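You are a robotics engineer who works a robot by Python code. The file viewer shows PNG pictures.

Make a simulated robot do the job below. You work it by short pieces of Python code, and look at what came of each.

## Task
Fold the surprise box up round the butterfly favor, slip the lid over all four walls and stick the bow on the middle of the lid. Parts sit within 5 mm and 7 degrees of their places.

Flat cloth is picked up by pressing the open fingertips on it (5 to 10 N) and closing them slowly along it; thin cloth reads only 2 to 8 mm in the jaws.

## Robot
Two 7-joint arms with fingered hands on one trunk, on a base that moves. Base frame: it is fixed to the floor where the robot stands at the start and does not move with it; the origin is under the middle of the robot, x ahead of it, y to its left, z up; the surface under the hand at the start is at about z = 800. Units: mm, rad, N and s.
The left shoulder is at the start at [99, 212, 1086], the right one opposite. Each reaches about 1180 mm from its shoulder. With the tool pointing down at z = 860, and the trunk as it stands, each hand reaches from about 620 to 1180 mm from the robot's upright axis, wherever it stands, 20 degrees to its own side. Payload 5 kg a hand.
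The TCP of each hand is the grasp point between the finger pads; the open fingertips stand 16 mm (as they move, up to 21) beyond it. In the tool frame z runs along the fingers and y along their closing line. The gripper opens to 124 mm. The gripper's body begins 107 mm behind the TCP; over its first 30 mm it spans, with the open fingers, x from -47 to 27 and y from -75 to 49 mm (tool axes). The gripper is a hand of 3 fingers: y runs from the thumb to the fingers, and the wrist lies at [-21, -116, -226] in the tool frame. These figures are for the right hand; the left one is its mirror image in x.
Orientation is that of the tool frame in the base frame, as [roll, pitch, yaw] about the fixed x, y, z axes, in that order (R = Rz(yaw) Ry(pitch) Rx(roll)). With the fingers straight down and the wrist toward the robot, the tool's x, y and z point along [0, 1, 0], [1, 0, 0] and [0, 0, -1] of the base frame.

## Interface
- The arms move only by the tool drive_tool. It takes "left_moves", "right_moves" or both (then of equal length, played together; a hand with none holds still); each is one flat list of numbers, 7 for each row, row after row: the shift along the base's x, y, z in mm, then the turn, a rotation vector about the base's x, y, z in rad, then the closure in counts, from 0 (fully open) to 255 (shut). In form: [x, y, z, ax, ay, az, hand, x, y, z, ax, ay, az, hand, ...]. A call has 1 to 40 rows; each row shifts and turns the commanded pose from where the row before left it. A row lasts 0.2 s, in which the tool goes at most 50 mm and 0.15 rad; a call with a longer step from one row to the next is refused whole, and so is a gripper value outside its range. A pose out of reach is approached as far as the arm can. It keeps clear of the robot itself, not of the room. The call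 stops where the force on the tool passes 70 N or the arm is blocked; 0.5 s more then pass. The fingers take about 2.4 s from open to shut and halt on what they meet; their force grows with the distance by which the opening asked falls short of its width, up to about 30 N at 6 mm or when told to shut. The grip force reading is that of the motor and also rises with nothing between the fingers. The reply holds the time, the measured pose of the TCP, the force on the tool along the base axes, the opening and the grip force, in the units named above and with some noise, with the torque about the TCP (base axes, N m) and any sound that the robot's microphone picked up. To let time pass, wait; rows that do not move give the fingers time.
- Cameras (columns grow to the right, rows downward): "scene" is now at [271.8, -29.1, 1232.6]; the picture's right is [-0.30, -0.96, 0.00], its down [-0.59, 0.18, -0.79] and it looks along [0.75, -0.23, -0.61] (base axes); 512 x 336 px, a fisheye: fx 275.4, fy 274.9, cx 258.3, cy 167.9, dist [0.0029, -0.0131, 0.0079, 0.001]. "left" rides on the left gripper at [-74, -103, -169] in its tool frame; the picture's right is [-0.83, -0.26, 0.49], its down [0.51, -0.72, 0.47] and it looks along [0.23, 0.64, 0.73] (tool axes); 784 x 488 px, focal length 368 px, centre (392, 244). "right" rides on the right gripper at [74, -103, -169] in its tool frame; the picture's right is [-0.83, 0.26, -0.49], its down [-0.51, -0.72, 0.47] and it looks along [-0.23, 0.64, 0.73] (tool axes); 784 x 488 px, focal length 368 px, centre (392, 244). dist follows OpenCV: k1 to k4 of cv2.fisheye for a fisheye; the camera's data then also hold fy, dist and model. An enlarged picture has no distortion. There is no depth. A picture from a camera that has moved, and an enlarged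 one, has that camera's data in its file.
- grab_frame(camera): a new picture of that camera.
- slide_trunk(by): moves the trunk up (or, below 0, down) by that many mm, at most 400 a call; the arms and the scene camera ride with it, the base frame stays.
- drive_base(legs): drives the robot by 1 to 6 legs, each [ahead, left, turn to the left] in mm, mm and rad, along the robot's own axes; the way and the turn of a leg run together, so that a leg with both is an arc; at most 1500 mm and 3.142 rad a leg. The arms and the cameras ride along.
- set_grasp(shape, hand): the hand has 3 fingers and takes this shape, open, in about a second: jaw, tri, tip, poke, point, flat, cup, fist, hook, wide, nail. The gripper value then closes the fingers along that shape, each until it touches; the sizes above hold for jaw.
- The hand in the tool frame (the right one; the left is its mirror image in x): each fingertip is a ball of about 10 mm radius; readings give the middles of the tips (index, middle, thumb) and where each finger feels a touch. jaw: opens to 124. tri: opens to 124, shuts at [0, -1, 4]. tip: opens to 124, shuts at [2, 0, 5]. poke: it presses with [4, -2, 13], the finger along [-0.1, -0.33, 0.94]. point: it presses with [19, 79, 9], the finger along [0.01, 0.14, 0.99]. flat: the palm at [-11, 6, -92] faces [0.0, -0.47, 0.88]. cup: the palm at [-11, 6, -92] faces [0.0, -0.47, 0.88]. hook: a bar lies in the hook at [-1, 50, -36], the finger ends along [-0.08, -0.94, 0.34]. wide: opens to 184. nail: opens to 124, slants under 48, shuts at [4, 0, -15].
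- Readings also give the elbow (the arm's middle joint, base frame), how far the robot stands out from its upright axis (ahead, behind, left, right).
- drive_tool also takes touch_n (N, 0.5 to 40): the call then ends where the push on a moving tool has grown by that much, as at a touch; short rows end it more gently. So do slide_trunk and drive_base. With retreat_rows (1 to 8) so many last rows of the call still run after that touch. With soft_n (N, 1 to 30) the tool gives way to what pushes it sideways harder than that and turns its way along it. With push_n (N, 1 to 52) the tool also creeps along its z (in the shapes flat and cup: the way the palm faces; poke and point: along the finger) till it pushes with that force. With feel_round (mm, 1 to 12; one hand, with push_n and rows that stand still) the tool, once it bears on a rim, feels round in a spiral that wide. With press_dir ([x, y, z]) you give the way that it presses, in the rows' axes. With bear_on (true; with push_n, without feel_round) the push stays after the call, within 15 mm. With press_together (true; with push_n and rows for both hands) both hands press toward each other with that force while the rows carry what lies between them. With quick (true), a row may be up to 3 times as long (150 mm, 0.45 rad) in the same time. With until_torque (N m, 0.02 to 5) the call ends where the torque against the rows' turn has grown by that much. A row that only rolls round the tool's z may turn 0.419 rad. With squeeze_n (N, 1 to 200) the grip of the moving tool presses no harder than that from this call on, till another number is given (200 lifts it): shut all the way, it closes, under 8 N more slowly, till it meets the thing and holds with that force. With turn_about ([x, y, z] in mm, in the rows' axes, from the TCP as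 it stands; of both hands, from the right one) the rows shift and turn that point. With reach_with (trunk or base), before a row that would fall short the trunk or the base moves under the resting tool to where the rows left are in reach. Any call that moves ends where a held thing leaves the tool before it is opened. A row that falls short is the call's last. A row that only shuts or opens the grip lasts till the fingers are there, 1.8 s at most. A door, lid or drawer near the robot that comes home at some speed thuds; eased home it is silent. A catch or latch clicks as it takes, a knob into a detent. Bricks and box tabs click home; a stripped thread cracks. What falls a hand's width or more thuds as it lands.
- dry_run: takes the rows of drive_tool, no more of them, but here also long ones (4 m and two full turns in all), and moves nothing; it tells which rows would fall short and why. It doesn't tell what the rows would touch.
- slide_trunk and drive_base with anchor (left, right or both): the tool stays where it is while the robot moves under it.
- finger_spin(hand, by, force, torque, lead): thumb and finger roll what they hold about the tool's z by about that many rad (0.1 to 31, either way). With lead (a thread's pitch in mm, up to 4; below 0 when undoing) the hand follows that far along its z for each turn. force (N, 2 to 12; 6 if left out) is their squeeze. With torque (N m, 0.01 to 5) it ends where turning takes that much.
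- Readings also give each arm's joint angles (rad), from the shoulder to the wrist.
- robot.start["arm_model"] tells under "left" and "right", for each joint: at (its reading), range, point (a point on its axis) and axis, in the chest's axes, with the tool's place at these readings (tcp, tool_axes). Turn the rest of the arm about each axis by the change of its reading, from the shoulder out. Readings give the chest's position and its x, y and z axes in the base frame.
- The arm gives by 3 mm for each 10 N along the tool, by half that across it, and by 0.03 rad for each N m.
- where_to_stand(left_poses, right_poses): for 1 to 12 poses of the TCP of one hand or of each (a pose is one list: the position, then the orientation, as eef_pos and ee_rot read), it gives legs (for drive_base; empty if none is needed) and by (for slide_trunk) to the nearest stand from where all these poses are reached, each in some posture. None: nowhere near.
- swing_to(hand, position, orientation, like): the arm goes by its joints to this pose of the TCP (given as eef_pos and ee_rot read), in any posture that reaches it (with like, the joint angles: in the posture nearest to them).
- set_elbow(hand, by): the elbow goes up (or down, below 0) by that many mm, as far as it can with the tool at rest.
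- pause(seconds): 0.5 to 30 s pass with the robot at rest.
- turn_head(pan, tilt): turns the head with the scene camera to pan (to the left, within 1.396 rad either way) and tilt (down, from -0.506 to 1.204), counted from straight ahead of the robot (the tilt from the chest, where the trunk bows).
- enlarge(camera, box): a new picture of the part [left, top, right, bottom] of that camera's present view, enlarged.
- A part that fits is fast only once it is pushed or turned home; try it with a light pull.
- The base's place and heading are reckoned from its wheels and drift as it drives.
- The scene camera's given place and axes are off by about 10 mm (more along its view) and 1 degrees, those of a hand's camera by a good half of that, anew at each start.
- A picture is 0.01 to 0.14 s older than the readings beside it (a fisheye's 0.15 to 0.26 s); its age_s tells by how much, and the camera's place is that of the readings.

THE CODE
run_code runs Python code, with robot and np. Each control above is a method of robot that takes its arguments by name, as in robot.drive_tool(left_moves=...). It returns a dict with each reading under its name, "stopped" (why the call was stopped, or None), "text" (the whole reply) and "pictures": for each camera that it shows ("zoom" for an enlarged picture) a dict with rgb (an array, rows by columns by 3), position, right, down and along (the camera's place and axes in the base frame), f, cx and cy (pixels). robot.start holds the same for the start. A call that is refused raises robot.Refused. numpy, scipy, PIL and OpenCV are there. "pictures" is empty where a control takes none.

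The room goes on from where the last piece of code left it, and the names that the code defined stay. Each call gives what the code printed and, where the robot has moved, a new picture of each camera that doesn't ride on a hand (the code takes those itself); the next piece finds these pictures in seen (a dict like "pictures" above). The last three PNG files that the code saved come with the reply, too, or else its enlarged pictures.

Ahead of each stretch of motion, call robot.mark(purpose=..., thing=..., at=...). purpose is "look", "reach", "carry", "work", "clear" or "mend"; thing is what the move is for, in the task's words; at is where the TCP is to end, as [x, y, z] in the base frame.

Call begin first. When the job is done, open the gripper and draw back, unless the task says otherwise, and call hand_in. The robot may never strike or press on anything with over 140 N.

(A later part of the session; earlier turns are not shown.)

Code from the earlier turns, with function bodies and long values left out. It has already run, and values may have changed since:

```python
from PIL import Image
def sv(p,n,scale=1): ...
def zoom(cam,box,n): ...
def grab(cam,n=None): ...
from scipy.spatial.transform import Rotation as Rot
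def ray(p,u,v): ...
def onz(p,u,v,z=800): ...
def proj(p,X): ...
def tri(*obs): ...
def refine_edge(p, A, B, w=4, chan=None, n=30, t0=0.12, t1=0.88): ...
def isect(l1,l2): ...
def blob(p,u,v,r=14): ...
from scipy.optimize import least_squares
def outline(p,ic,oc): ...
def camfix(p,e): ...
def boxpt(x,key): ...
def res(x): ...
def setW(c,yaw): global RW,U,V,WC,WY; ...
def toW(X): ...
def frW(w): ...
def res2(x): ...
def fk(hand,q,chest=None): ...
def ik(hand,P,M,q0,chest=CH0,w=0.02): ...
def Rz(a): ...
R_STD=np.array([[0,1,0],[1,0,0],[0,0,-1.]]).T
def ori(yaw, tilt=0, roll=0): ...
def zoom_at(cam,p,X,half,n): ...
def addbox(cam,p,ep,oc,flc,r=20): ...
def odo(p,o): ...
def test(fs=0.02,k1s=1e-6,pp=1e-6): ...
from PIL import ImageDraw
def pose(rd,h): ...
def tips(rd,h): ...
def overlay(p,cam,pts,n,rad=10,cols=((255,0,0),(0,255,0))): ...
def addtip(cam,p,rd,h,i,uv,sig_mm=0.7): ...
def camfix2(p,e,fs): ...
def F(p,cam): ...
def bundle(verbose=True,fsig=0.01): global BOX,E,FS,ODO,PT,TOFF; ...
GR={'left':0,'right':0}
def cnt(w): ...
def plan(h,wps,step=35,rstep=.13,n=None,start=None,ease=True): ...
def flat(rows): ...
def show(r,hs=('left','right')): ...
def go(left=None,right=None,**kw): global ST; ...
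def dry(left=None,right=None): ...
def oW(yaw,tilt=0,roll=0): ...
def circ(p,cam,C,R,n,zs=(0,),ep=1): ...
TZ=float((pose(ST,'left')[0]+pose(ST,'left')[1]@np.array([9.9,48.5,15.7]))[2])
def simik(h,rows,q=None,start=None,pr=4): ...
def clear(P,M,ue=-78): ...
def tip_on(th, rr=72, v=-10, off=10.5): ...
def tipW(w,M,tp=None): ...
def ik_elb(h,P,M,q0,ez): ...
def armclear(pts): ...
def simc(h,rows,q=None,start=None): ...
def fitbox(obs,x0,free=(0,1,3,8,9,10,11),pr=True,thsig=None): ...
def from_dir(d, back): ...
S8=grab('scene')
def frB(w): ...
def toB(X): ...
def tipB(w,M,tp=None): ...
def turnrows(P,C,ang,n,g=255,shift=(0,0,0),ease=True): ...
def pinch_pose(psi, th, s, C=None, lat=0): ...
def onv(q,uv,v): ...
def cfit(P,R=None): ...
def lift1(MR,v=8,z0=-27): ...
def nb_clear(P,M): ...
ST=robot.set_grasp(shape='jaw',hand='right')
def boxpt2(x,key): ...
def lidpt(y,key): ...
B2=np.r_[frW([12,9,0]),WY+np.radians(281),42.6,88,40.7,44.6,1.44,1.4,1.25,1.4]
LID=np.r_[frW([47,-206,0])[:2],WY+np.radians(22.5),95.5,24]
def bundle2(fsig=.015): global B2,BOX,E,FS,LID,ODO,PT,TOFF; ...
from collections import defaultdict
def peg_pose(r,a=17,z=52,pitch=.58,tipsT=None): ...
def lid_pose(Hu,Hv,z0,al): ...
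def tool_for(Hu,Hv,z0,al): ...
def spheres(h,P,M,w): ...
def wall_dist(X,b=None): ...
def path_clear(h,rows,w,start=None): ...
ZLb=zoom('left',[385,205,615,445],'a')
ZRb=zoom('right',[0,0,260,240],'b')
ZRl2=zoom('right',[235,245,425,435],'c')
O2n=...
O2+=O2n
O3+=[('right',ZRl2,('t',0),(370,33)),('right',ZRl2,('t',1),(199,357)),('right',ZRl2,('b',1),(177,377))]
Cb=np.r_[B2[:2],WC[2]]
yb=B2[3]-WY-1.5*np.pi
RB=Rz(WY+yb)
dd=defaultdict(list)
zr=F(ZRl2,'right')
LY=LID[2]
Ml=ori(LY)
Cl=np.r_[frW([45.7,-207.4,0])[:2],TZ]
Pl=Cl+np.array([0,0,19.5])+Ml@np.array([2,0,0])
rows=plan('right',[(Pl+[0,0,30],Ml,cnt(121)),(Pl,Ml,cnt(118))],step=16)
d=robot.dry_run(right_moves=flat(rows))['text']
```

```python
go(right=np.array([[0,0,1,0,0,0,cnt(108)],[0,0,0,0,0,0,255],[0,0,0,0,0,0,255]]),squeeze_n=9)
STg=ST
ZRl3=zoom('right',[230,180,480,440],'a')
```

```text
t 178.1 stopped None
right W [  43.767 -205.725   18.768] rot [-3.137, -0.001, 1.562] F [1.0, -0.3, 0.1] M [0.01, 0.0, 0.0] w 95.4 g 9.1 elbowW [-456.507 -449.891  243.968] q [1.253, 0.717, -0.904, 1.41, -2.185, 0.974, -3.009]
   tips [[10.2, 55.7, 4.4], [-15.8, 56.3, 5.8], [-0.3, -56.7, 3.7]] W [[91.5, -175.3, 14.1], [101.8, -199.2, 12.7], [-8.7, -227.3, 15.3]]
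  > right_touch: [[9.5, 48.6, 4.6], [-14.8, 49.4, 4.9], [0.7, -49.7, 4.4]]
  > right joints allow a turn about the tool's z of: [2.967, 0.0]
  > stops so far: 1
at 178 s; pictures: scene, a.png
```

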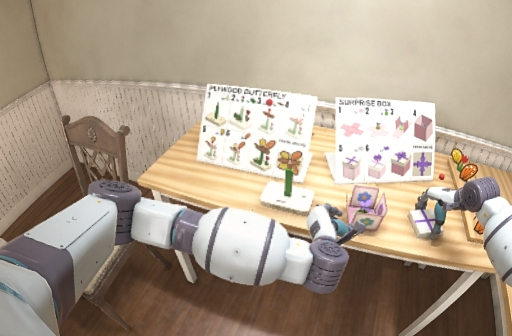

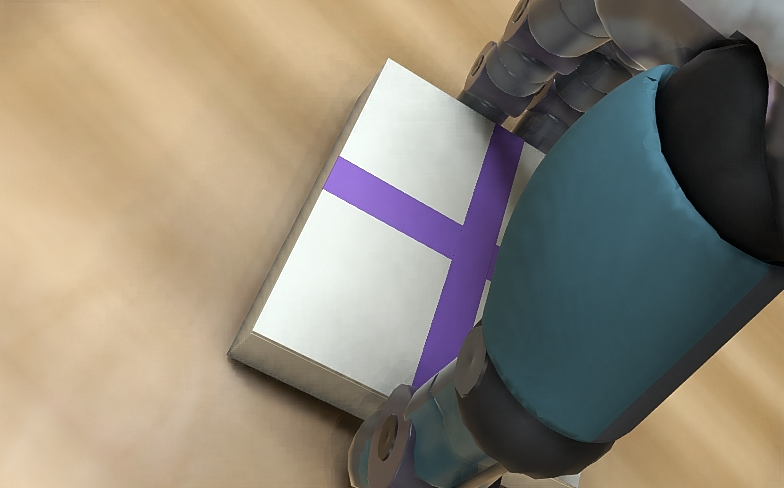

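```python
zr=F(ZRl3,'right');a=onz(zr,388,58,TZ+25.7);b=onz(zr,252,331,TZ+25.7);print(np.linalg.norm(a-b))
ex=(a-b)/np.linalg.norm(a-b);ey=np.array([-ex[1],ex[0],0]);Cl=np.r_[((a+b)/2-48.1*ey)[:2],TZ];Rl=np.array([ex,ey,[0,0,1]]).T
P,M=pose(ST,'right');LT_P=Rl.T@(P-Cl);LT_R=Rl.T@M;print(toW(Cl),LT_P,Rot.from_matrix(LT_R@R_STD.T).as_rotvec())
LT_P[0]=(LT_P[0]+.3)/2
al=np.radians(19)
wps=[(P+[0,0,35],M),tool_for(66,-150,92,al*.45),tool_for(66,-66,92,al)]
rows=plan('right',wps,step=28,rstep=.1);print(simc('right',rows)[:2],path_clear('right',rows,96))
d=robot.dry_run(right_moves=flat(rows))['text'];assert 'every row' in d,d
robot.mark(purpose='carry',thing='lid',at=tool_for(46.5,-46.5,59,0)[0].tolist())
go(right=rows)
L13=grab('left');R7=grab('right');ZS=zoom_at('scene',S8,Cb+[0,0,70],42,'b')
```

```text
96.42262605541009
[  46.705 -208.654   -1.213] [-1.607  3.824 19.981] [ 0.001  0.005 -0.003]
([187, 195, 200, 205, 211, 217, 223, 231, 239, 247, 251], np.float64(0.0)) [128, 129, 124, 111, 91, 70, 54, 42, 33, 29, 27]
t 180.9 stopped None
right W [ 42.27   -9.186 131.668] rot [-2.907, -0.233, 1.326] F [0.2, -0.1, -0.5] M [-0.01, 0.0, -0.03] w 95.4 g 9.0 elbowW [-363.963 -340.488  272.368] q [1.447, 0.45, -0.916, 1.365, -2.154, 1.356, -2.564]
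   tips [[10.2, 55.7, 4.4], [-15.8, 56.3, 5.8], [-0.3, -56.7, 3.7]] W [[92.7, 12.5, 117.3], [96.7, -12.1, 109.8], [-12.7, -20.0, 140.9]]
  > right_touch: [[8.2, 49.2, 4.9], [-15.2, 48.8, 4.7], [-0.3, -49.5, 3.9]]
  > right joints allow a turn about the tool's z of: [2.094, -0.349]
  > stops so far: 1
at 181 s; pictures: scene, left.png, right.png, b.png
```

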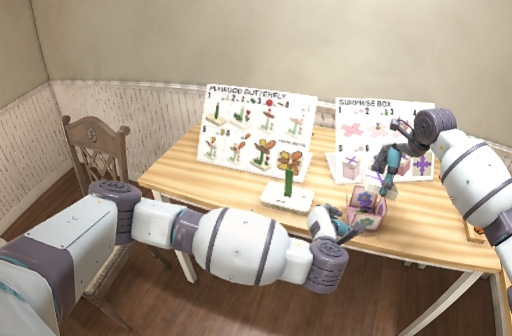

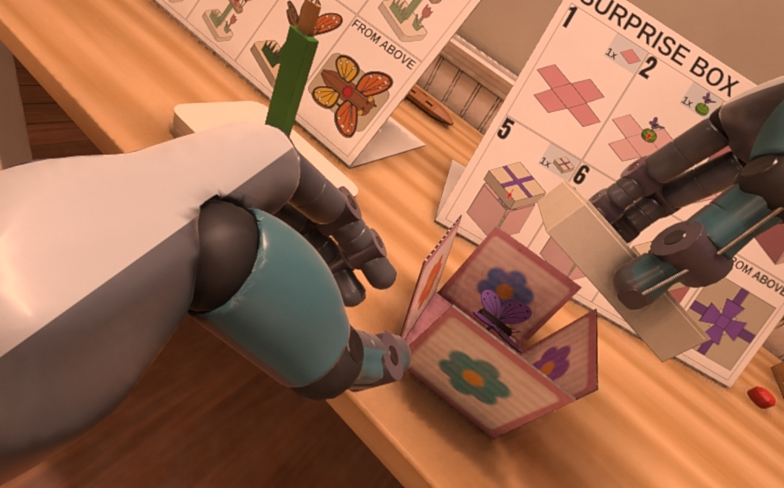

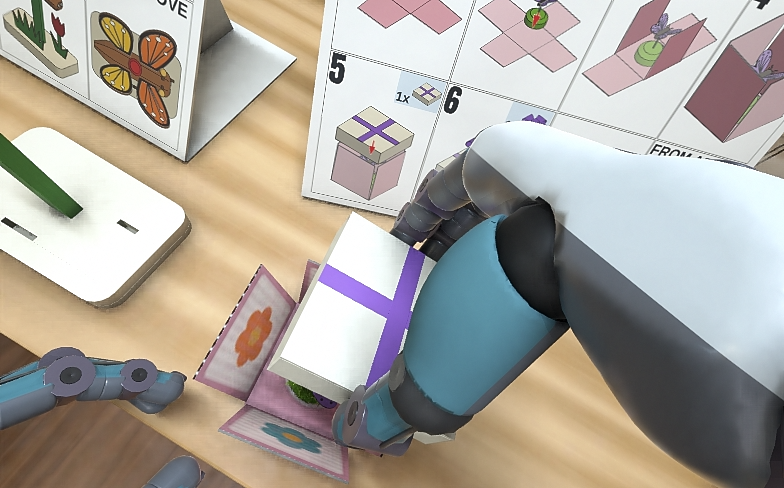

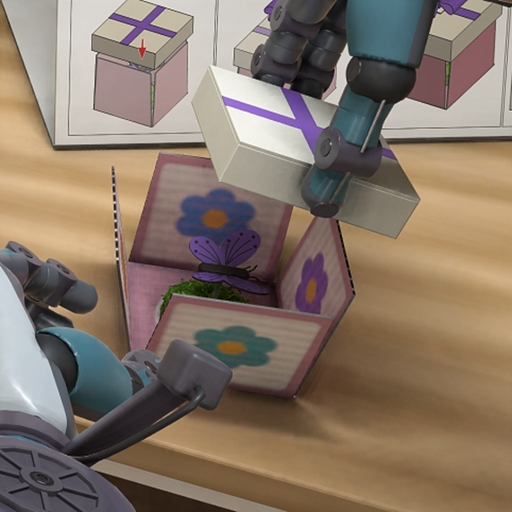

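```python
def lid_now(rd=None):
    P,M=pose(rd or ST,'right');R=M@LT_R.T;return P-R@LT_P,R
def lidc(C,R,k,top,hw=48.1):
    sx,sy=[(1,1),(-1,1),(-1,-1),(1,-1)][k];return C+R@np.array([sx*hw,sy*hw,25.7*top])
def wire(p,cam,n,lid=None,box=None,pts=()):
    im=Image.fromarray(p['rgb']).convert('RGB');d=ImageDraw.Draw(im);q=F(p,cam)
    L=lambda a,b,c:d.line([tuple(proj(q,a)),tuple(proj(q,b))],fill=c)
    if lid is not None:
        for k in range(4):
            for t in(0,1):L(lidc(*lid,k,t),lidc(*lid,(k+1)%4,t),(0,255,0))
            L(lidc(*lid,k,0),lidc(*lid,k,1),(0,255,0))
    if box is not None:
        for k in range(4):
            a,b=boxpt2(box,('oa',k)),boxpt2(box,('ob',k));L(a,b,(0,200,255));L(a,boxpt2(box,('h',(k-1)%4)),(0,200,255));L(b,boxpt2(box,('h',k)),(0,200,255))
    im.save(n+'.png')
ZLb=zoom('left',[390,165,720,445],'a');ZRb=zoom('right',[170,195,480,488],'c')
wire(ZLb,'left','a',lid_now(),B2);wire(ZS,'scene','b',lid_now(),B2);wire(ZRb,'right','c',lid_now(),B2)
C,R=lid_now();print([toB(lidc(C,R,k,0,46.5)) for k in range(4)])
```

```text
[array([ 69.543,  23.384, 112.149]), array([-21.11 ,  20.539, 132.714]), array([-23.136, -69.932, 111.267]), array([ 67.518, -67.086,  90.702])]
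at 181 s; pictures: a.png, b.png, c.png
```

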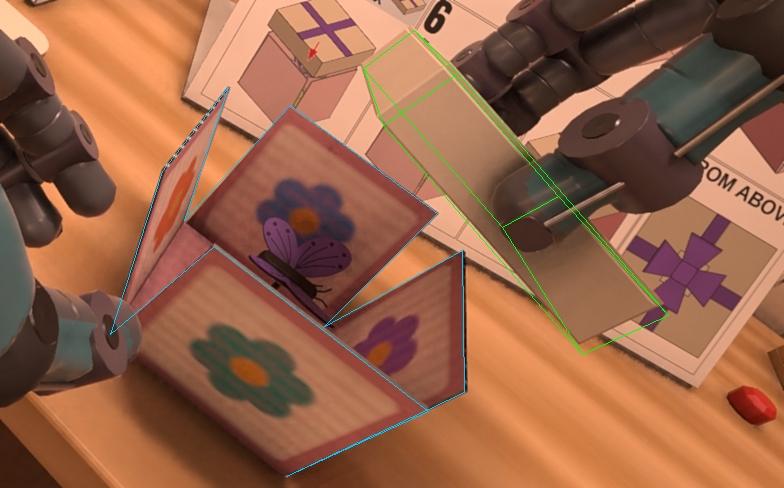

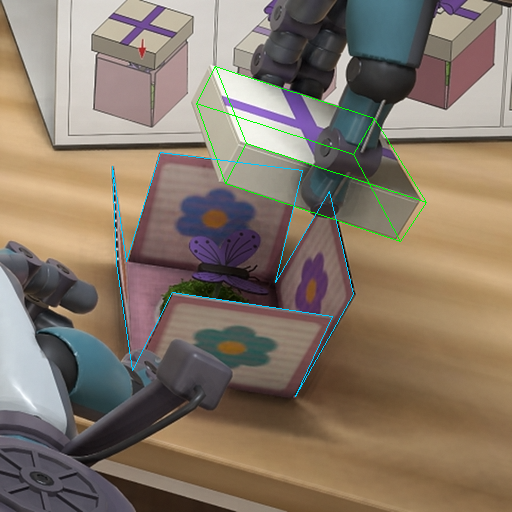

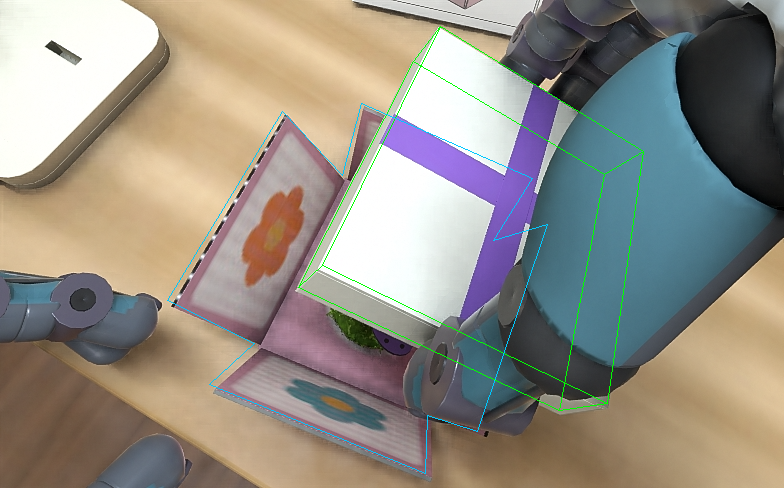

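```python
def fitlid(obs,lid=None,rot=False):
    C,R=lid or lid_now()
    def rs(y):
        R2=Rot.from_rotvec(RB@y[3:]).as_matrix()@R
        return np.r_[np.ravel([proj(F(p,c),lidc(C+RB@y[:3],R2,k,t))-uv for c,p,k,t,uv in obs]),y[3:]/(0.02 if rot else 1e-5)]
    s=least_squares(rs,np.zeros(6));print('lid offset B',s.x[:3],np.degrees(s.x[3:]),'res',np.abs(s.fun).max().round(1));return s.x
ob=[('left',ZLb,2,0,(577,343)),('left',ZLb,2,1,(661,306)),('left',ZLb,1,0,(378,120)),('left',ZLb,0,1,(408,30)),('left',ZLb,0,0,(360,67)),
('scene',ZS,2,0,(396,238)),('scene',ZS,2,1,(421,200)),('scene',ZS,0,1,(210,66)),('scene',ZS,1,0,(221,180)),('scene',ZS,0,0,(191,102))]
dl=fitlid(ob);dl2=fitlid(ob,rot=True)
print([toB(t) for t in tips(ST,'left')])
```

```text
lid offset B [ 2.47   1.871 -0.406] [-0.  0.  0.] res 2.8
lid offset B [ 2.484  1.796 -0.726] [-0.346  0.705  0.059] res 2.1
[array([-51.4  ,  84.264,  61.058]), array([-60.752,  93.011,  41.47 ]), array([-90.672,  52.332,  54.505])]
at 181 s; pictures: none, as the robot has not moved
```

```python
DL=np.array([2.4,1.8,-.5])
def tool_for2(Hu,Hv,z0,al):
    P,M=tool_for(Hu,Hv,z0,al);return P-RB@DL,M
PL,ML=pose(ST,'left');t0=np.array([toB(t) for t in tips(ST,'left')])
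def peg_to(ru,rv,z=55): return PL+RB@np.array([-ru-t0[2,0],rv-t0[0,1],z-t0[0,2]]),ML
wR=[tool_for2(64,-61,67.5,al)];wL=[peg_to(72,73,57)]
rR=plan('right',wR,n=5);rL=plan('left',wL,n=5)
d=robot.dry_run(left_moves=flat(rL),right_moves=flat(rR))['text'];assert 'every row' in d,d
robot.mark(purpose='carry',thing='lid',at=wR[0][0].tolist())
go(rL,rR)
ZLb=zoom('left',[380,165,720,445],'a');ZRb=zoom('right',[170,195,480,488],'c');ZS=zoom_at('scene',S8,Cb+[0,0,60],36,'b')
C,R=lid_now();print([toB(lidc(C+RB@DL,R,k,0,46.5)) for k in range(4)]);print([toB(t) for t in tips(ST,'left')])
```

```text
t 182.3 stopped None
left W [-54.981  61.988  52.168] rot [-3.132, 0.992, 2.153] F [0.2, 0.5, 0.5] M [0.01, 0.02, -0.02] w 30.8 g 0.2 elbowW [-432.905  497.438  207.868] q [1.255, 0.574, -1.428, 1.892, -0.197, -1.415, 2.761]
   tips [[-8.7, 25.2, 4.6], [14.7, 24.9, 4.6], [-0.1, -25.1, 3.7]] W [[-33.6, 77.9, 56.8], [-44.4, 84.8, 37.2], [-66.6, 39.5, 50.4]]
right W [ 35.878  -3.724 110.268] rot [-2.899, -0.229, 1.324] F [0.2, 0.0, -0.6] M [0.02, 0.01, 0.03] w 95.4 g 8.9 elbowW [-366.355 -335.527  265.868] q [1.421, 0.449, -0.927, 1.367, -2.166, 1.337, -2.559]
   tips [[10.2, 55.7, 4.4], [-15.8, 56.3, 5.8], [-0.3, -56.7, 3.7]] W [[86.3, 17.9, 95.4], [90.2, -6.8, 88.0], [-19.1, -14.5, 120.0]]
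  > right_touch: [[8.9, 49.0, 5.2], [-14.9, 48.1, 5.0], [0.3, -48.2, 4.5]]
  > left joints allow a turn about the tool's z of: [3.665, -2.094]
  > right joints allow a turn about the tool's z of: [2.094, -0.349]
  > stops so far: 1
[array([66.455, 31.596, 89.735]), array([-24.033,  28.845, 111.025]), array([-26.242, -61.705,  89.938]), array([ 64.247, -58.954,  68.648])]
[array([-32.405,  74.843,  56.803]), array([-41.81 ,  83.534,  37.216]), array([-71.602,  42.797,  50.36 ])]
at 182 s; pictures: scene, a.png, c.png, b.png
```

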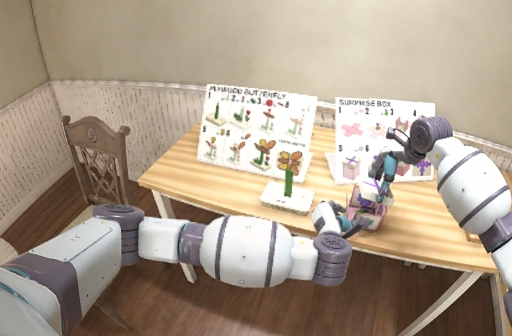

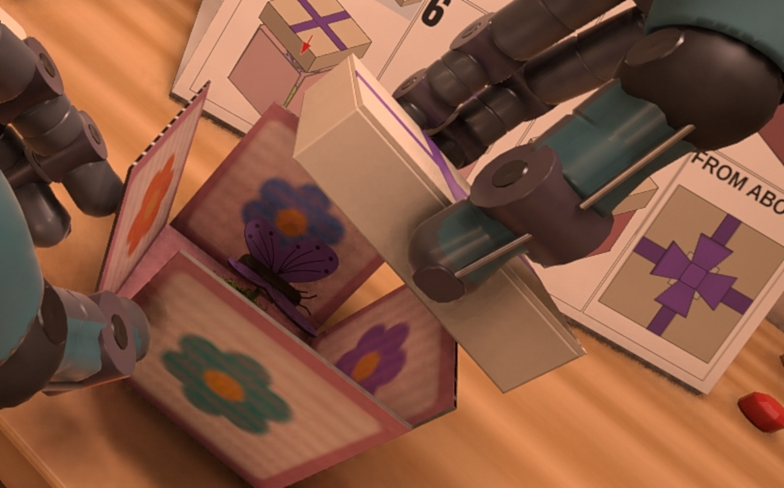

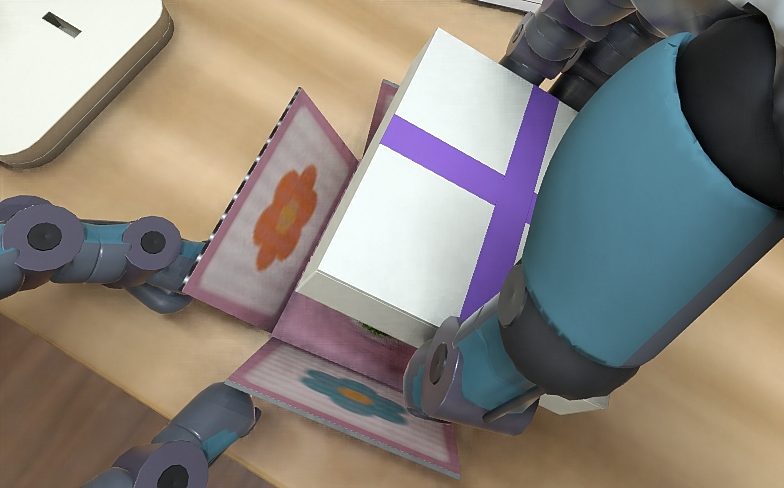

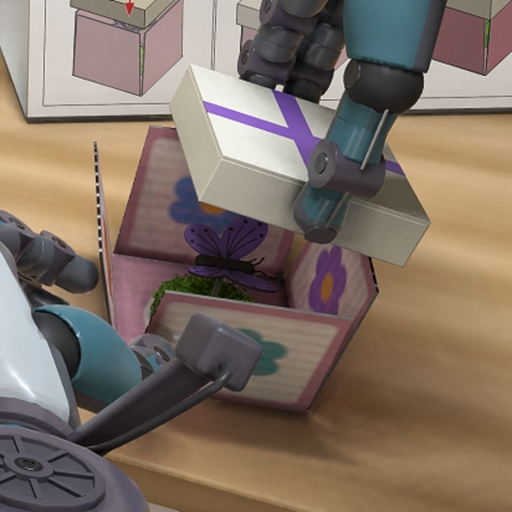

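```python
def drows(dB,n,g,rot=None):
    w=np.ones(n)
    if n>3:w[0]=w[-1]=.6
    w/=w.sum();d=RB@np.array(dB,float);return np.array([np.r_[d*f,0,0,0,g] for f in w])
robot.mark(purpose='work',thing='lid',at=tool_for2(44.5,-44.5,67.5,al)[0].tolist())
go(drows([17,-19,0],6,GR['left']),drows([-19.5,15.5,0],6,255))
def look3():
    global ZLb,ZRb,ZS
    ZLb=zoom('left',[350,165,690,445],'a');ZRb=zoom('right',[200,195,500,488],'c');ZS=zoom_at('scene',S8,Cb+[0,0,60],33,'b')
    C,R=lid_now();print('lid',[toB(lidc(C+RB@DL,R,k,0,46.5)) for k in range(4)]);print('pegs',[toB(t) for t in tips(ST,'left')])
look3()
```

```text
t 183.9 stopped None
left W [-36.097  46.564  51.168] rot [-3.135, 0.991, 2.148] F [-0.3, 0.6, -0.2] M [-0.03, 0.0, -0.01] w 30.8 g 0.1 elbowW [-443.114  470.977  172.968] q [1.169, 0.515, -1.293, 1.834, -0.232, -1.377, 2.655]
   tips [[-8.7, 25.2, 4.6], [14.7, 24.9, 4.6], [-0.1, -25.1, 3.7]] W [[-14.7, 62.4, 55.8], [-25.4, 69.4, 36.3], [-47.8, 24.1, 49.3]]
right W [ 14.593   6.8   110.568] rot [-2.889, -0.228, 1.316] F [0.3, 0.0, 1.1] M [0.0, -0.01, 0.01] w 94.6 g 9.0 elbowW [-373.917 -343.119  254.168] q [1.398, 0.454, -0.92, 1.435, -2.189, 1.37, -2.512]
   tips [[8.1, 55.9, 4.4], [-15.8, 56.3, 5.8], [-0.3, -56.7, 3.7]] W [[65.4, 26.1, 94.6], [68.7, 3.4, 87.8], [-40.3, -3.6, 120.8]]
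  > right_touch: [[7.5, 49.0, 5.6], [-15.3, 48.8, 5.1], [0.4, -49.3, 3.9]]
  > left joints allow a turn about the tool's z of: [3.665, -2.094]
  > right joints allow a turn about the tool's z of: [2.269, -0.349]
  > stops so far: 1
lid [array([47.41 , 45.419, 89.588]), array([-42.881,  43.202, 111.763]), array([-45.814, -47.349,  90.764]), array([ 44.477, -45.131,  68.589])]
pegs [array([-16.478,  56.29 ,  55.835]), array([-25.853,  65.041,  36.261]), array([-55.752,  24.354,  49.316])]
at 184 s; pictures: scene, a.png, c.png, b.png
```

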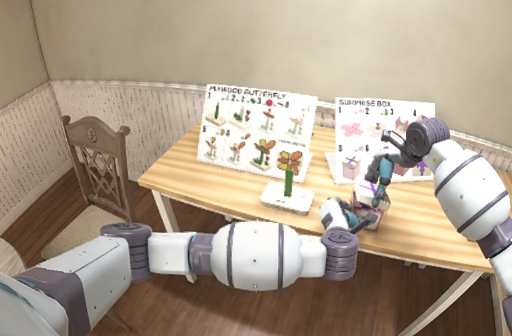

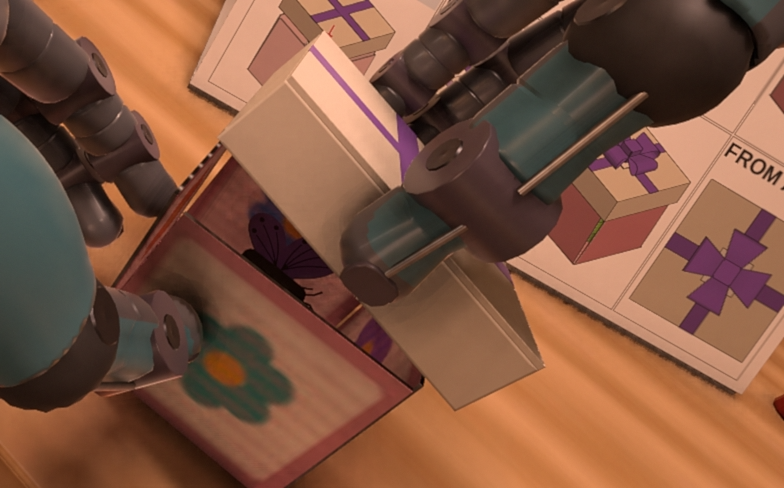

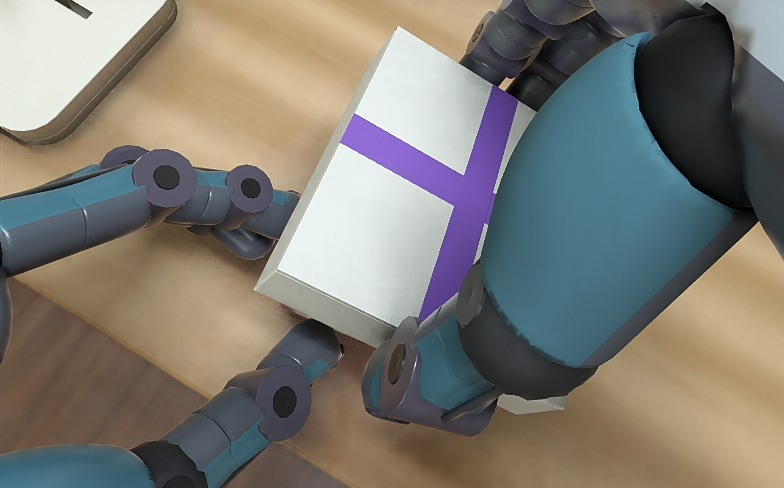

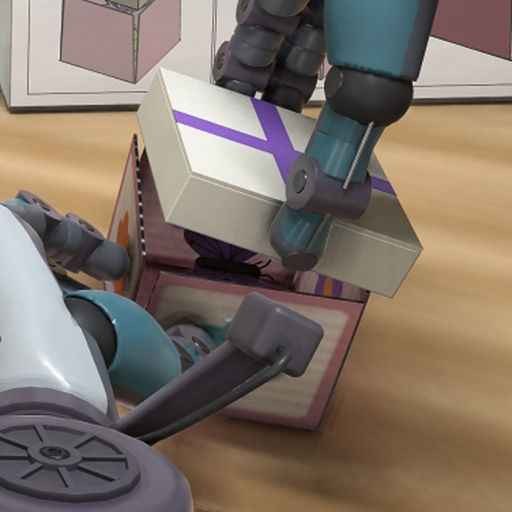

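```python
def T2(lst):
    out={}
    for n,a,b in lst:
        X=tri((F(ZLb,'left'),*a),(F(ZS,'scene'),*b));out[n]=toB(X[0]);print(n,out[n],X[1])
    return out
o=T2([('nearL',(187,212),(159,271)),('nearR',(415,391),(366,299)),('leftN',(178,192),(143,266)),('leftF',(220,143),(135,134)),('lidNL',(219,138),(169,221)),('lidNR',(455,410),(392,296)),('lidNLt',(287,81),(192,175)),('lidNRt',(544,367),(424,248)),('lidFLt',(326,31),(160,68))])
ob=[('left',ZLb,2,0,(455,410)),('left',ZLb,2,1,(544,367)),('left',ZLb,1,0,(219,138)),('left',ZLb,1,1,(287,81)),('left',ZLb,0,1,(326,31)),
('scene',ZS,2,0,(392,296)),('scene',ZS,2,1,(424,248)),('scene',ZS,0,1,(160,68)),('scene',ZS,1,0,(169,221)),('scene',ZS,0,0,(137,110))]
dl=fitlid(ob,rot=True)
print('base NR',toB(onz(F(ZS,'scene'),318,431,TZ)))
wire(ZLb,'left','a',(lid_now()[0]+RB@dl[:3],lid_now()[1]),np.r_[B2[:8],[np.pi/2]*4])
```

```text
nearL [-41.312  40.045  81.627] [1.6, 1.6]
nearR [-42.12  -42.049  82.692] [0.8, 0.8]
leftN [-39.123  46.204  82.464] [2.7, 2.7]
leftF [68.387 43.92  46.702] [11.6, 11.6]
lidNL [-49.218  44.278 117.096] [0.3, 0.3]
lidNR [-46.275 -49.585  90.263] [0.4, 0.4]
lidNLt [-42.758  39.233 138.118] [0.3, 0.3]
lidNRt [-40.581 -55.584 114.504] [0.7, 0.7]
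lidFLt [ 52.5    40.729 116.077] [0.7, 0.7]
lid offset B [ 3.354  1.278 -0.166] [-0.165 -0.689 -0.158] res 3.5
base NR [-45.388 -44.495  -1.213]
at 184 s; pictures: a.png
```

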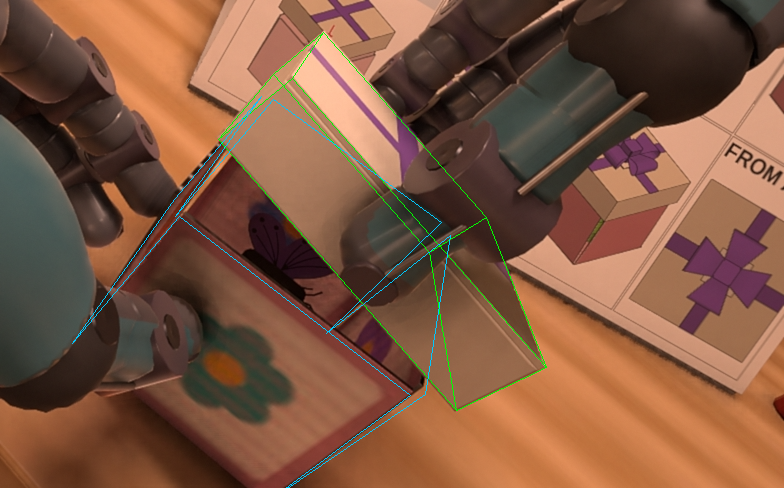

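```python
ZT=WC[2]+83.3
for n,a,b in[('nearL',(187,212),(159,271)),('nearR',(415,391),(366,299)),('leftN',(178,192),(143,266)),('leftF',(220,143),(135,134))]:
    print(n,toB(onz(F(ZLb,'left'),*a,ZT)),toB(onz(F(ZS,'scene'),*b,ZT)))
print('rightN',toB(onz(F(ZLb,'left'),423,381,ZT)))
Zq=zoom('left',[385,225,500,330],'a');Zq2=zoom('left',[490,340,600,420],'b')
```

```text
nearL [-40.865  39.66   83.3  ] [-45.193  41.179  83.3  ]
nearR [-41.738 -41.685  83.3  ] [-43.747 -41.868  83.3  ]
leftN [-36.179  45.555  83.3  ] [-43.61   47.639  83.3  ]
leftF [-2.113 45.511 83.3  ] [41.785 46.442 83.3  ]
rightN [-36.241 -43.599  83.3  ]
at 184 s; pictures: a.png, b.png
```

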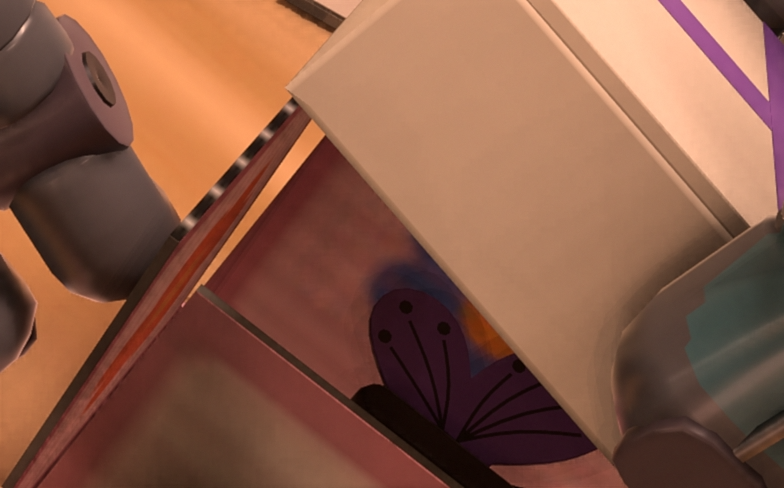

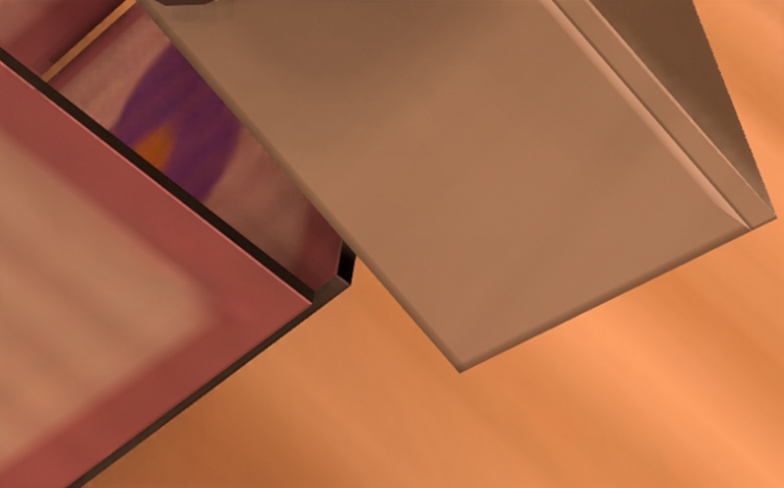

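```python
for z in(ZT,ZT-2):
    nL=toB(onz(F(Zq,'left'),203,289,z));lN=toB(onz(F(Zq,'left'),178,235,z));nR=toB(onz(F(Zq2,'left'),313,297,z));rN=toB(onz(F(Zq2,'left'),344,282,z))
    print(nL,lN,nR,rN,'width',np.linalg.norm(nL-nR))
    print('near u',-40.5+nL[0]-lN[0],-40.5+nR[0]-rN[0],'left v',40.5+lN[1]-nL[1],'right v',-40.5+rN[1]-nR[1])
```

```text
[-41.464  39.706  83.3  ] [-36.818  45.724  83.3  ] [-41.881 -41.025  83.3  ] [-38.131 -43.471  83.3  ] width 80.73219914985692
near u -45.14592347591867 -44.24957693887327 left v 46.5174990113863 right v -42.94547827307883
[-39.241  39.756  81.3  ] [-34.521  45.869  81.3  ] [-39.665 -42.262  81.3  ] [-35.856 -44.746  81.3  ] width 82.0187098139745
near u -45.21995874510968 -44.30932844779522 left v 46.61339106847118 right v -42.98444827402407
at 184 s; pictures: none, as the robot has not moved
```

```python
go(drows([2.2,-3.2,0],2,GR['left']),drows([-1.8,0.8,0],2,255))
look3()
Zq=zoom('left',[385,225,500,330],'a');Zq2=zoom('left',[490,340,600,420],'b')
```

```text
t 184.5 stopped None
left W [-32.389  43.125  51.568] rot [-3.135, 0.991, 2.148] F [-0.7, 0.4, -1.0] M [0.02, 0.01, -0.02] w 30.9 g 0.1 elbowW [-442.491  468.962  173.468] q [1.171, 0.506, -1.292, 1.826, -0.232, -1.375, 2.653]
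   tips [[-8.7, 25.2, 4.6], [14.7, 24.9, 4.6], [-0.1, -25.1, 3.7]] W [[-11.0, 59.0, 56.2], [-21.7, 66.0, 36.7], [-44.1, 20.7, 49.7]]
right W [ 11.994   8.1   109.368] rot [-2.889, -0.228, 1.316] F [0.3, -0.5, 0.0] M [-0.03, -0.06, -0.02] w 94.5 g 9.0 elbowW [-374.94  -345.603  254.868] q [1.396, 0.456, -0.92, 1.442, -2.189, 1.37, -2.506]
   tips [[8.1, 55.9, 4.4], [-15.8, 56.3, 5.8], [-0.3, -56.7, 3.7]] W [[62.8, 27.4, 93.4], [66.1, 4.7, 86.6], [-42.9, -2.3, 119.6]]
  > left_touch: [-, -, [-3.9, -19.0, 9.9]]
  > right_touch: [[8.1, 49.3, 4.8], [-15.4, 48.9, 5.1], [-0.2, -49.2, 4.3]]
  > left joints allow a turn about the tool's z of: [3.665, -2.094]
  > right joints allow a turn about the tool's z of: [2.269, -0.349]
  > stops so far: 1
lid [array([45.077, 47.154, 88.388]), array([-45.213,  44.936, 110.563]), array([-48.147, -45.615,  89.564]), array([ 42.144, -43.397,  67.389])]
pegs [array([-13.428,  52.256,  56.235]), array([-22.803,  61.008,  36.661]), array([-52.702,  20.32 ,  49.716])]
at 185 s; pictures: scene, c.png, a.png, b.png
```

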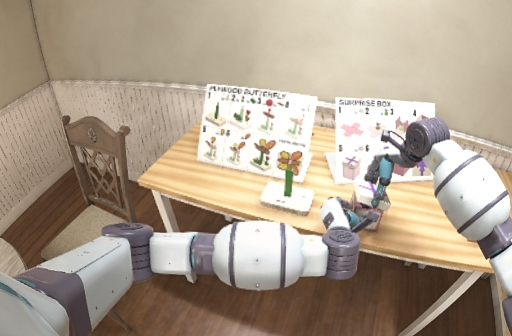

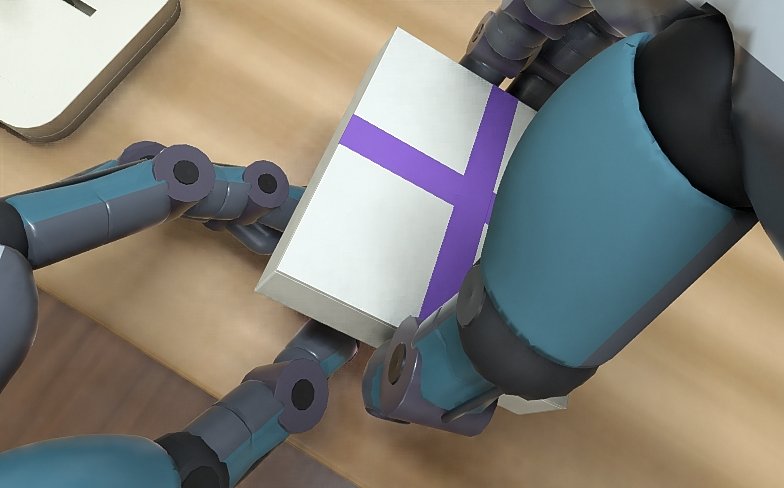

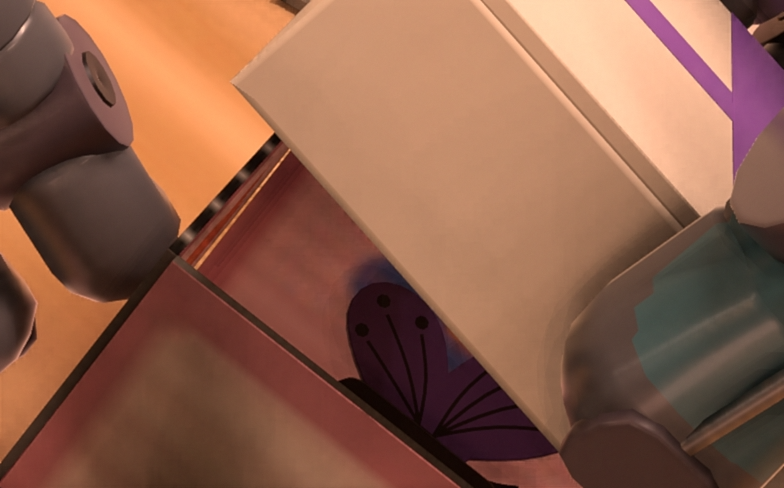

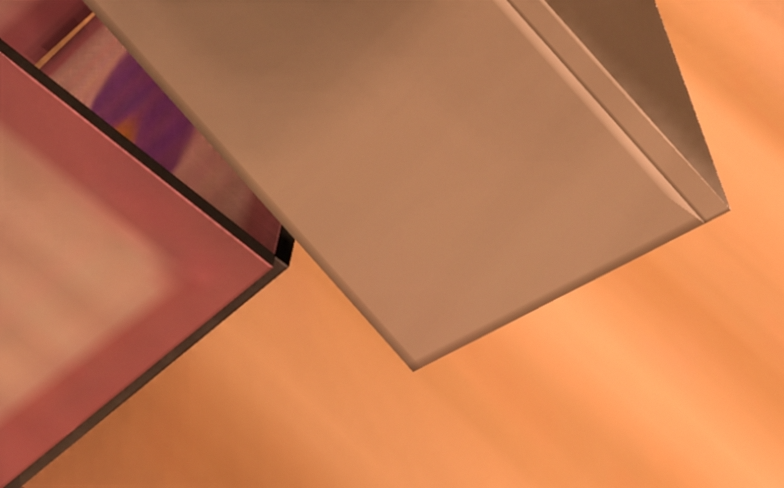

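```python
s0=tool_for2(43,-43.5,67.5,al)
wps=[tool_for2(43.3,-43.6,68,np.radians(13)),tool_for2(44.3,-44.4,68.5,np.radians(6.5)),tool_for2(45.8,-45.8,69,0)]
rows=plan('right',wps,start=s0,step=6,rstep=.05);print(rows)
d=robot.dry_run(right_moves=flat(rows))['text'];assert 'every row' in d,d
robot.mark(purpose='work',thing='lid',at=wps[-1][0].tolist())
go(right=rows,touch_n=4)
look3()
```

```text
[[ -0.501   0.849  -1.289  -0.02   -0.013   0.    255.   ]
 [ -0.88    1.503  -2.642  -0.04   -0.025  -0.    255.   ]
 [ -0.666   1.167  -2.727  -0.04   -0.025   0.    255.   ]
 [ -0.547   0.98   -2.821  -0.04   -0.025  -0.    255.   ]
 [ -0.364   0.672  -2.892  -0.04   -0.025  -0.    255.   ]
 [ -0.181   0.362  -2.945  -0.04   -0.025  -0.    255.   ]
 [ -0.115   0.236  -3.009  -0.04   -0.025  -0.    255.   ]
 [ -0.017   0.035  -1.527  -0.02   -0.013   0.    255.   ]]
t 186.6 stopped None
right W [ 7.717 11.085 90.568] rot [-3.134, -0.004, 1.345] F [-0.1, 0.2, 0.6] M [0.0, 0.0, 0.0] w 94.6 g 9.6 elbowW [-391.11  -359.056  242.568] q [1.361, 0.496, -1.038, 1.627, -2.538, 1.307, -2.372]
   tips [[8.1, 55.9, 4.4], [-15.8, 56.3, 5.8], [1.8, -56.7, 3.8]] W [[61.4, 28.5, 85.8], [65.8, 5.0, 84.3], [-48.5, 3.3, 87.2]]
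  > right_touch: [[9.0, 48.9, 5.3], [-15.1, 48.7, 5.2], [1.5, -48.5, 4.1]]
  > right joints allow a turn about the tool's z of: [0.698, -0.524]
  > stops so far: 1
lid [array([46.256, 46.198, 70.075]), array([-46.743,  46.534,  70.353]), array([-47.08 , -46.465,  70.073]), array([ 45.919, -46.801,  69.795])]
pegs [array([-13.428,  52.256,  56.335]), array([-22.803,  61.008,  36.761]), array([-52.702,  20.32 ,  49.816])]
at 187 s; pictures: scene, a.png, c.png, b.png
```

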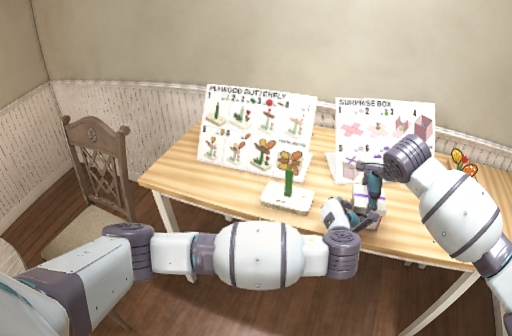

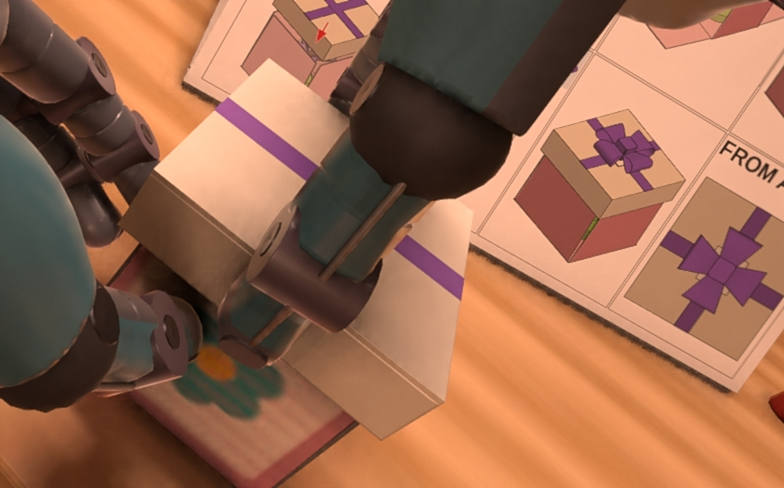

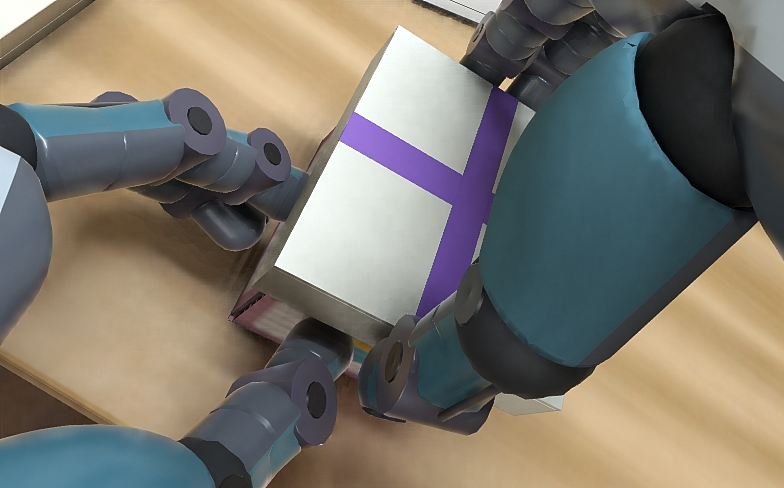

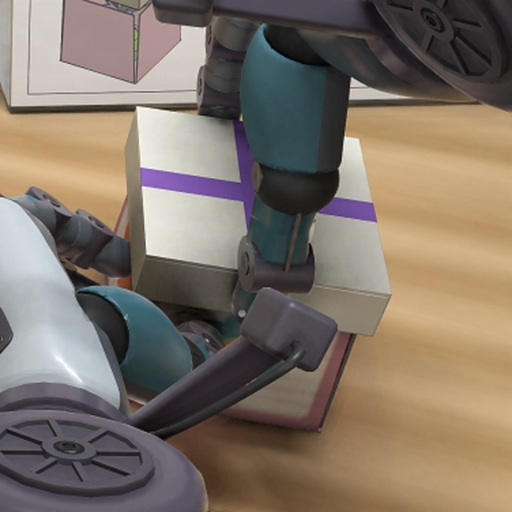

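```python
P,M=pose(ST,'left')
robot.mark(purpose='clear',thing='surprise box',at=(P+RB@[-55,45,12]).tolist())
go(plan('left',[(P+RB@[-14,14,0],M),(P+RB@[-55,45,12],M)],step=18))
robot.mark(purpose='work',thing='lid',at=tool_for2(46.5,-46.5,59,0)[0].tolist())
rows=np.array([np.r_[RB@[.3,.1,-3],0,0,0,255]]*2+[[0,0,-2,0,0,0,255]]*5)
go(right=rows,touch_n=4)
go(right=np.array([[0,0,0,0,0,0,255]]*5),push_n=8)
look3()
```

```text
t 188.1 stopped None
left W [-95.018  78.783  64.968] rot [-3.135, 0.991, 2.148] F [-0.2, -0.1, -0.2] M [0.04, -0.02, -0.01] w 30.9 g 0.1 elbowW [-474.096  514.402  173.768] q [1.117, 0.618, -1.295, 2.014, -0.258, -1.449, 2.662]
   tips [[-8.7, 25.2, 4.6], [14.7, 24.9, 4.6], [-0.1, -25.1, 3.7]] W [[-73.6, 94.6, 69.6], [-84.4, 101.6, 50.1], [-106.7, 56.3, 63.1]]
  > right_touch: [[7.5, 48.9, 5.1], [-14.4, 48.9, 4.8], [0.0, -49.0, 2.0]]
  > left joints allow a turn about the tool's z of: [3.665, -1.92]
  > stops so far: 1
t 190.2 stopped stopped in row 7 (right hand): the force on the tool changed by as much as was asked; the commanded pose now lies on the row's line, as far along as the tool got
right W [ 7.786 11.439 79.368] rot [-3.134, -0.004, 1.345] F [0.2, 0.5, 1.1] M [0.02, 0.04, 0.0] w 95.2 g 8.7 elbowW [-391.033 -355.341  240.568] q [1.354, 0.494, -1.047, 1.616, -2.545, 1.29, -2.37]
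   tips [[8.1, 55.9, 4.4], [-14.3, 56.2, 4.4], [0.2, -56.5, 4.3]] W [[61.5, 28.8, 74.6], [65.6, 6.8, 74.5], [-48.0, 2.1, 75.5]]
  > right_touch: [[7.7, 49.3, 5.2], [-15.1, 49.1, 4.8], [0.1, -48.5, 1.2]]
  > right joints allow a turn about the tool's z of: [5.411, -0.524]
  > stops so far: 1
  > stopped in row 7 (right hand): the force on the tool changed by as much as was asked; the commanded pose now lies on the row's line, as far along as the tool got
t 191.5 stopped None
right W [ 7.155 11.393 77.768] rot [-3.14, -0.006, 1.344] F [0.2, 0.1, 7.5] M [-0.04, -0.05, -0.06] w 92.9 g 9.0 elbowW [-390.964 -357.587  238.968] q [1.351, 0.494, -1.049, 1.616, -2.552, 1.283, -2.365]
   tips [[8.7, 55.6, 5.6], [-14.3, 56.2, 4.4], [0.2, -56.5, 4.3]] W [[60.5, 29.3, 72.1], [64.9, 6.7, 73.2], [-48.6, 2.2, 73.6]]
  > right_touch: [[8.6, 47.3, 4.9], [-15.4, 48.2, 5.7], [0.8, -48.7, 2.6]]
  > right joints allow a turn about the tool's z of: [5.411, -0.524]
  > stops so far: 1
lid [array([45.919, 46.589, 57.643]), array([-47.079,  47.021,  57.362]), array([-47.509, -45.977,  56.898]), array([ 45.49 , -46.408,  57.179])]
pegs [array([-69.018,  98.065,  69.635]), array([-78.393, 106.816,  50.061]), array([-108.292,   66.129,   63.116])]
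at 192 s; pictures: scene, a.png, c.png, b.png
```

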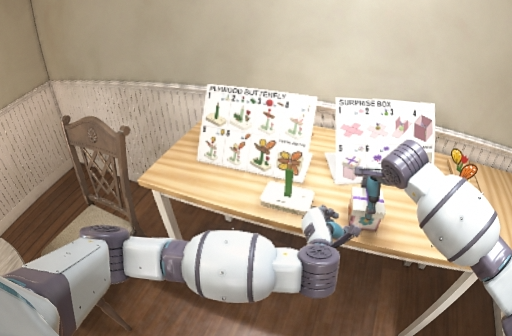

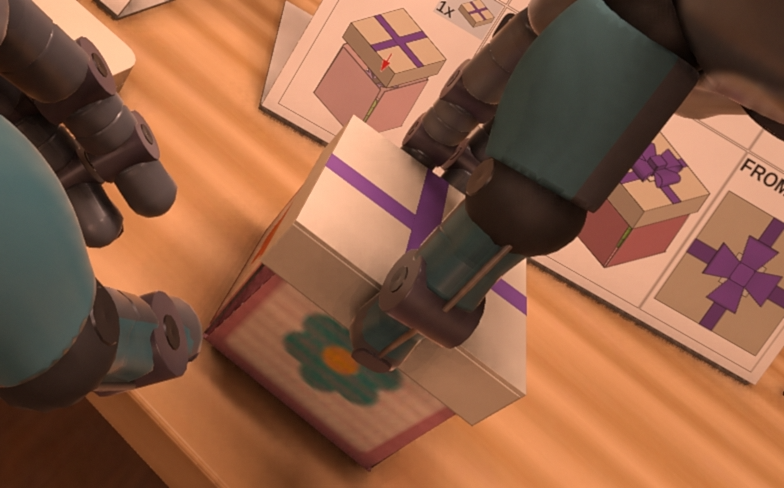

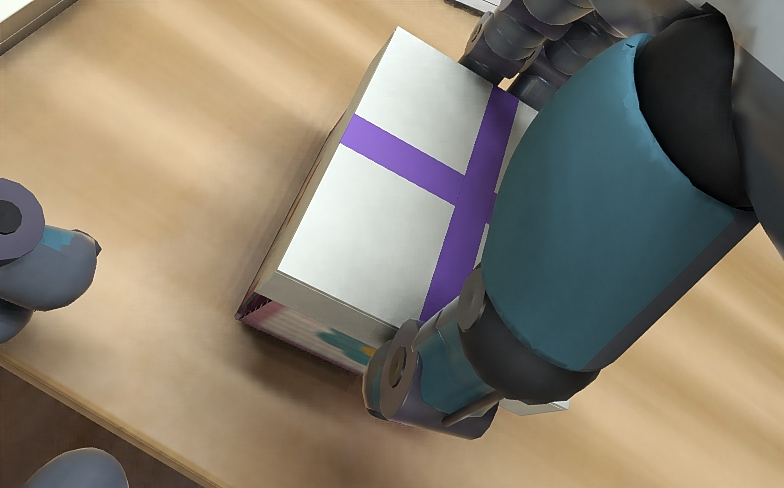

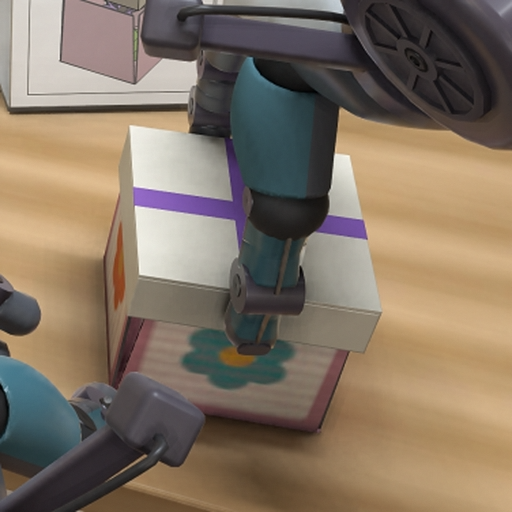

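```python
import inspect
print({k:v for k,v in ST.items() if k not in('pictures','text')}.keys())
print(ST['text'])
p=grab('scene')
from PIL import Image
Image.fromarray(p['rgb']).resize((1536,1008),Image.LANCZOS).save('s_now.png')
```

```text
dict_keys(['stopped', 'time_s', 'left_eef_pos', 'left_ee_rot', 'left_wrist_force', 'left_mean force', 'left_moment', 'left_gripper_width', 'left_gripper_force', 'left_shape', 'left_fingertips', 'left_joint angles', 'left_elbow', 'right_eef_pos', 'right_ee_rot', 'right_wrist_force', 'right_mean force', 'right_moment', 'right_gripper_width', 'right_gripper_force', 'right_shape', 'right_fingertips', 'right_touch', 'right_joint angles', 'right_elbow', "right joints allow a turn about the tool's z of", 'trunk travel left (down, up)', 'robot x, y, heading', 'stands out', 'chest position', 'chest axes', 'head pan, tilt', 'stops so far'])
time_s: 191.5
left_eef_pos: [665.5, -107.3, 867.7]
left_ee_rot: [-3.135, 0.991, 2.148]
left_wrist_force: [0.1, -0.4, 0.9]
left_mean force: [0.28, 0.07, 0.07]
left_moment: [-0.01, -0.03, 0.01]
left_gripper_width: 30.9
left_gripper_force: 0.0
left_shape: jaw
left_fingertips: [[-8.7, 25.2, 4.6], [14.7, 24.9, 4.6], [-0.1, -25.1, 3.7]]
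left_joint angles: [1.117, 0.616, -1.295, 2.012, -0.258, -1.447, 2.662]
left_elbow: [483.3, 440.8, 976.5]
right_eef_pos: [734.1, -208.6, 880.5]
right_ee_rot: [-3.14, -0.006, 1.344]
right_wrist_force: [0.2, 0.1, 7.5]
right_mean force: [-0.45, -0.05, 5.78]
right_moment: [-0.04, -0.05, -0.06]
right_gripper_width: 92.9
right_gripper_force: 9.0
right_shape: jaw
right_fingertips: [[8.7, 55.6, 5.6], [-14.3, 56.2, 4.4], [0.2, -56.5, 4.3]]
right_touch: [[8.6, 47.3, 4.9], [-15.4, 48.2, 5.7], [0.8, -48.7, 2.6]]
right_joint angles: [1.351, 0.494, -1.049, 1.616, -2.552, 1.283, -2.365]
right_elbow: [224.7, -396.1, 1041.7]
right joints allow a turn about the tool's z of: [5.411, -0.524]
trunk travel left (down, up): [-473.0, 91.0]
robot x, y, heading: [-5.9, 148.6, -0.403]
stands out: [917.0, 260.0, 544.0, 505.0]
chest position: [31.6, 131.2, 1289.9]
chest axes: [[0.8467, -0.3586, -0.3932], [0.39, 0.9208, 0.0], [0.3621, -0.1533, 0.9195]]
head pan, tilt: [0.4, 0.66]
stops so far: 1
at 192 s; pictures: scene.png, s_now.png
```

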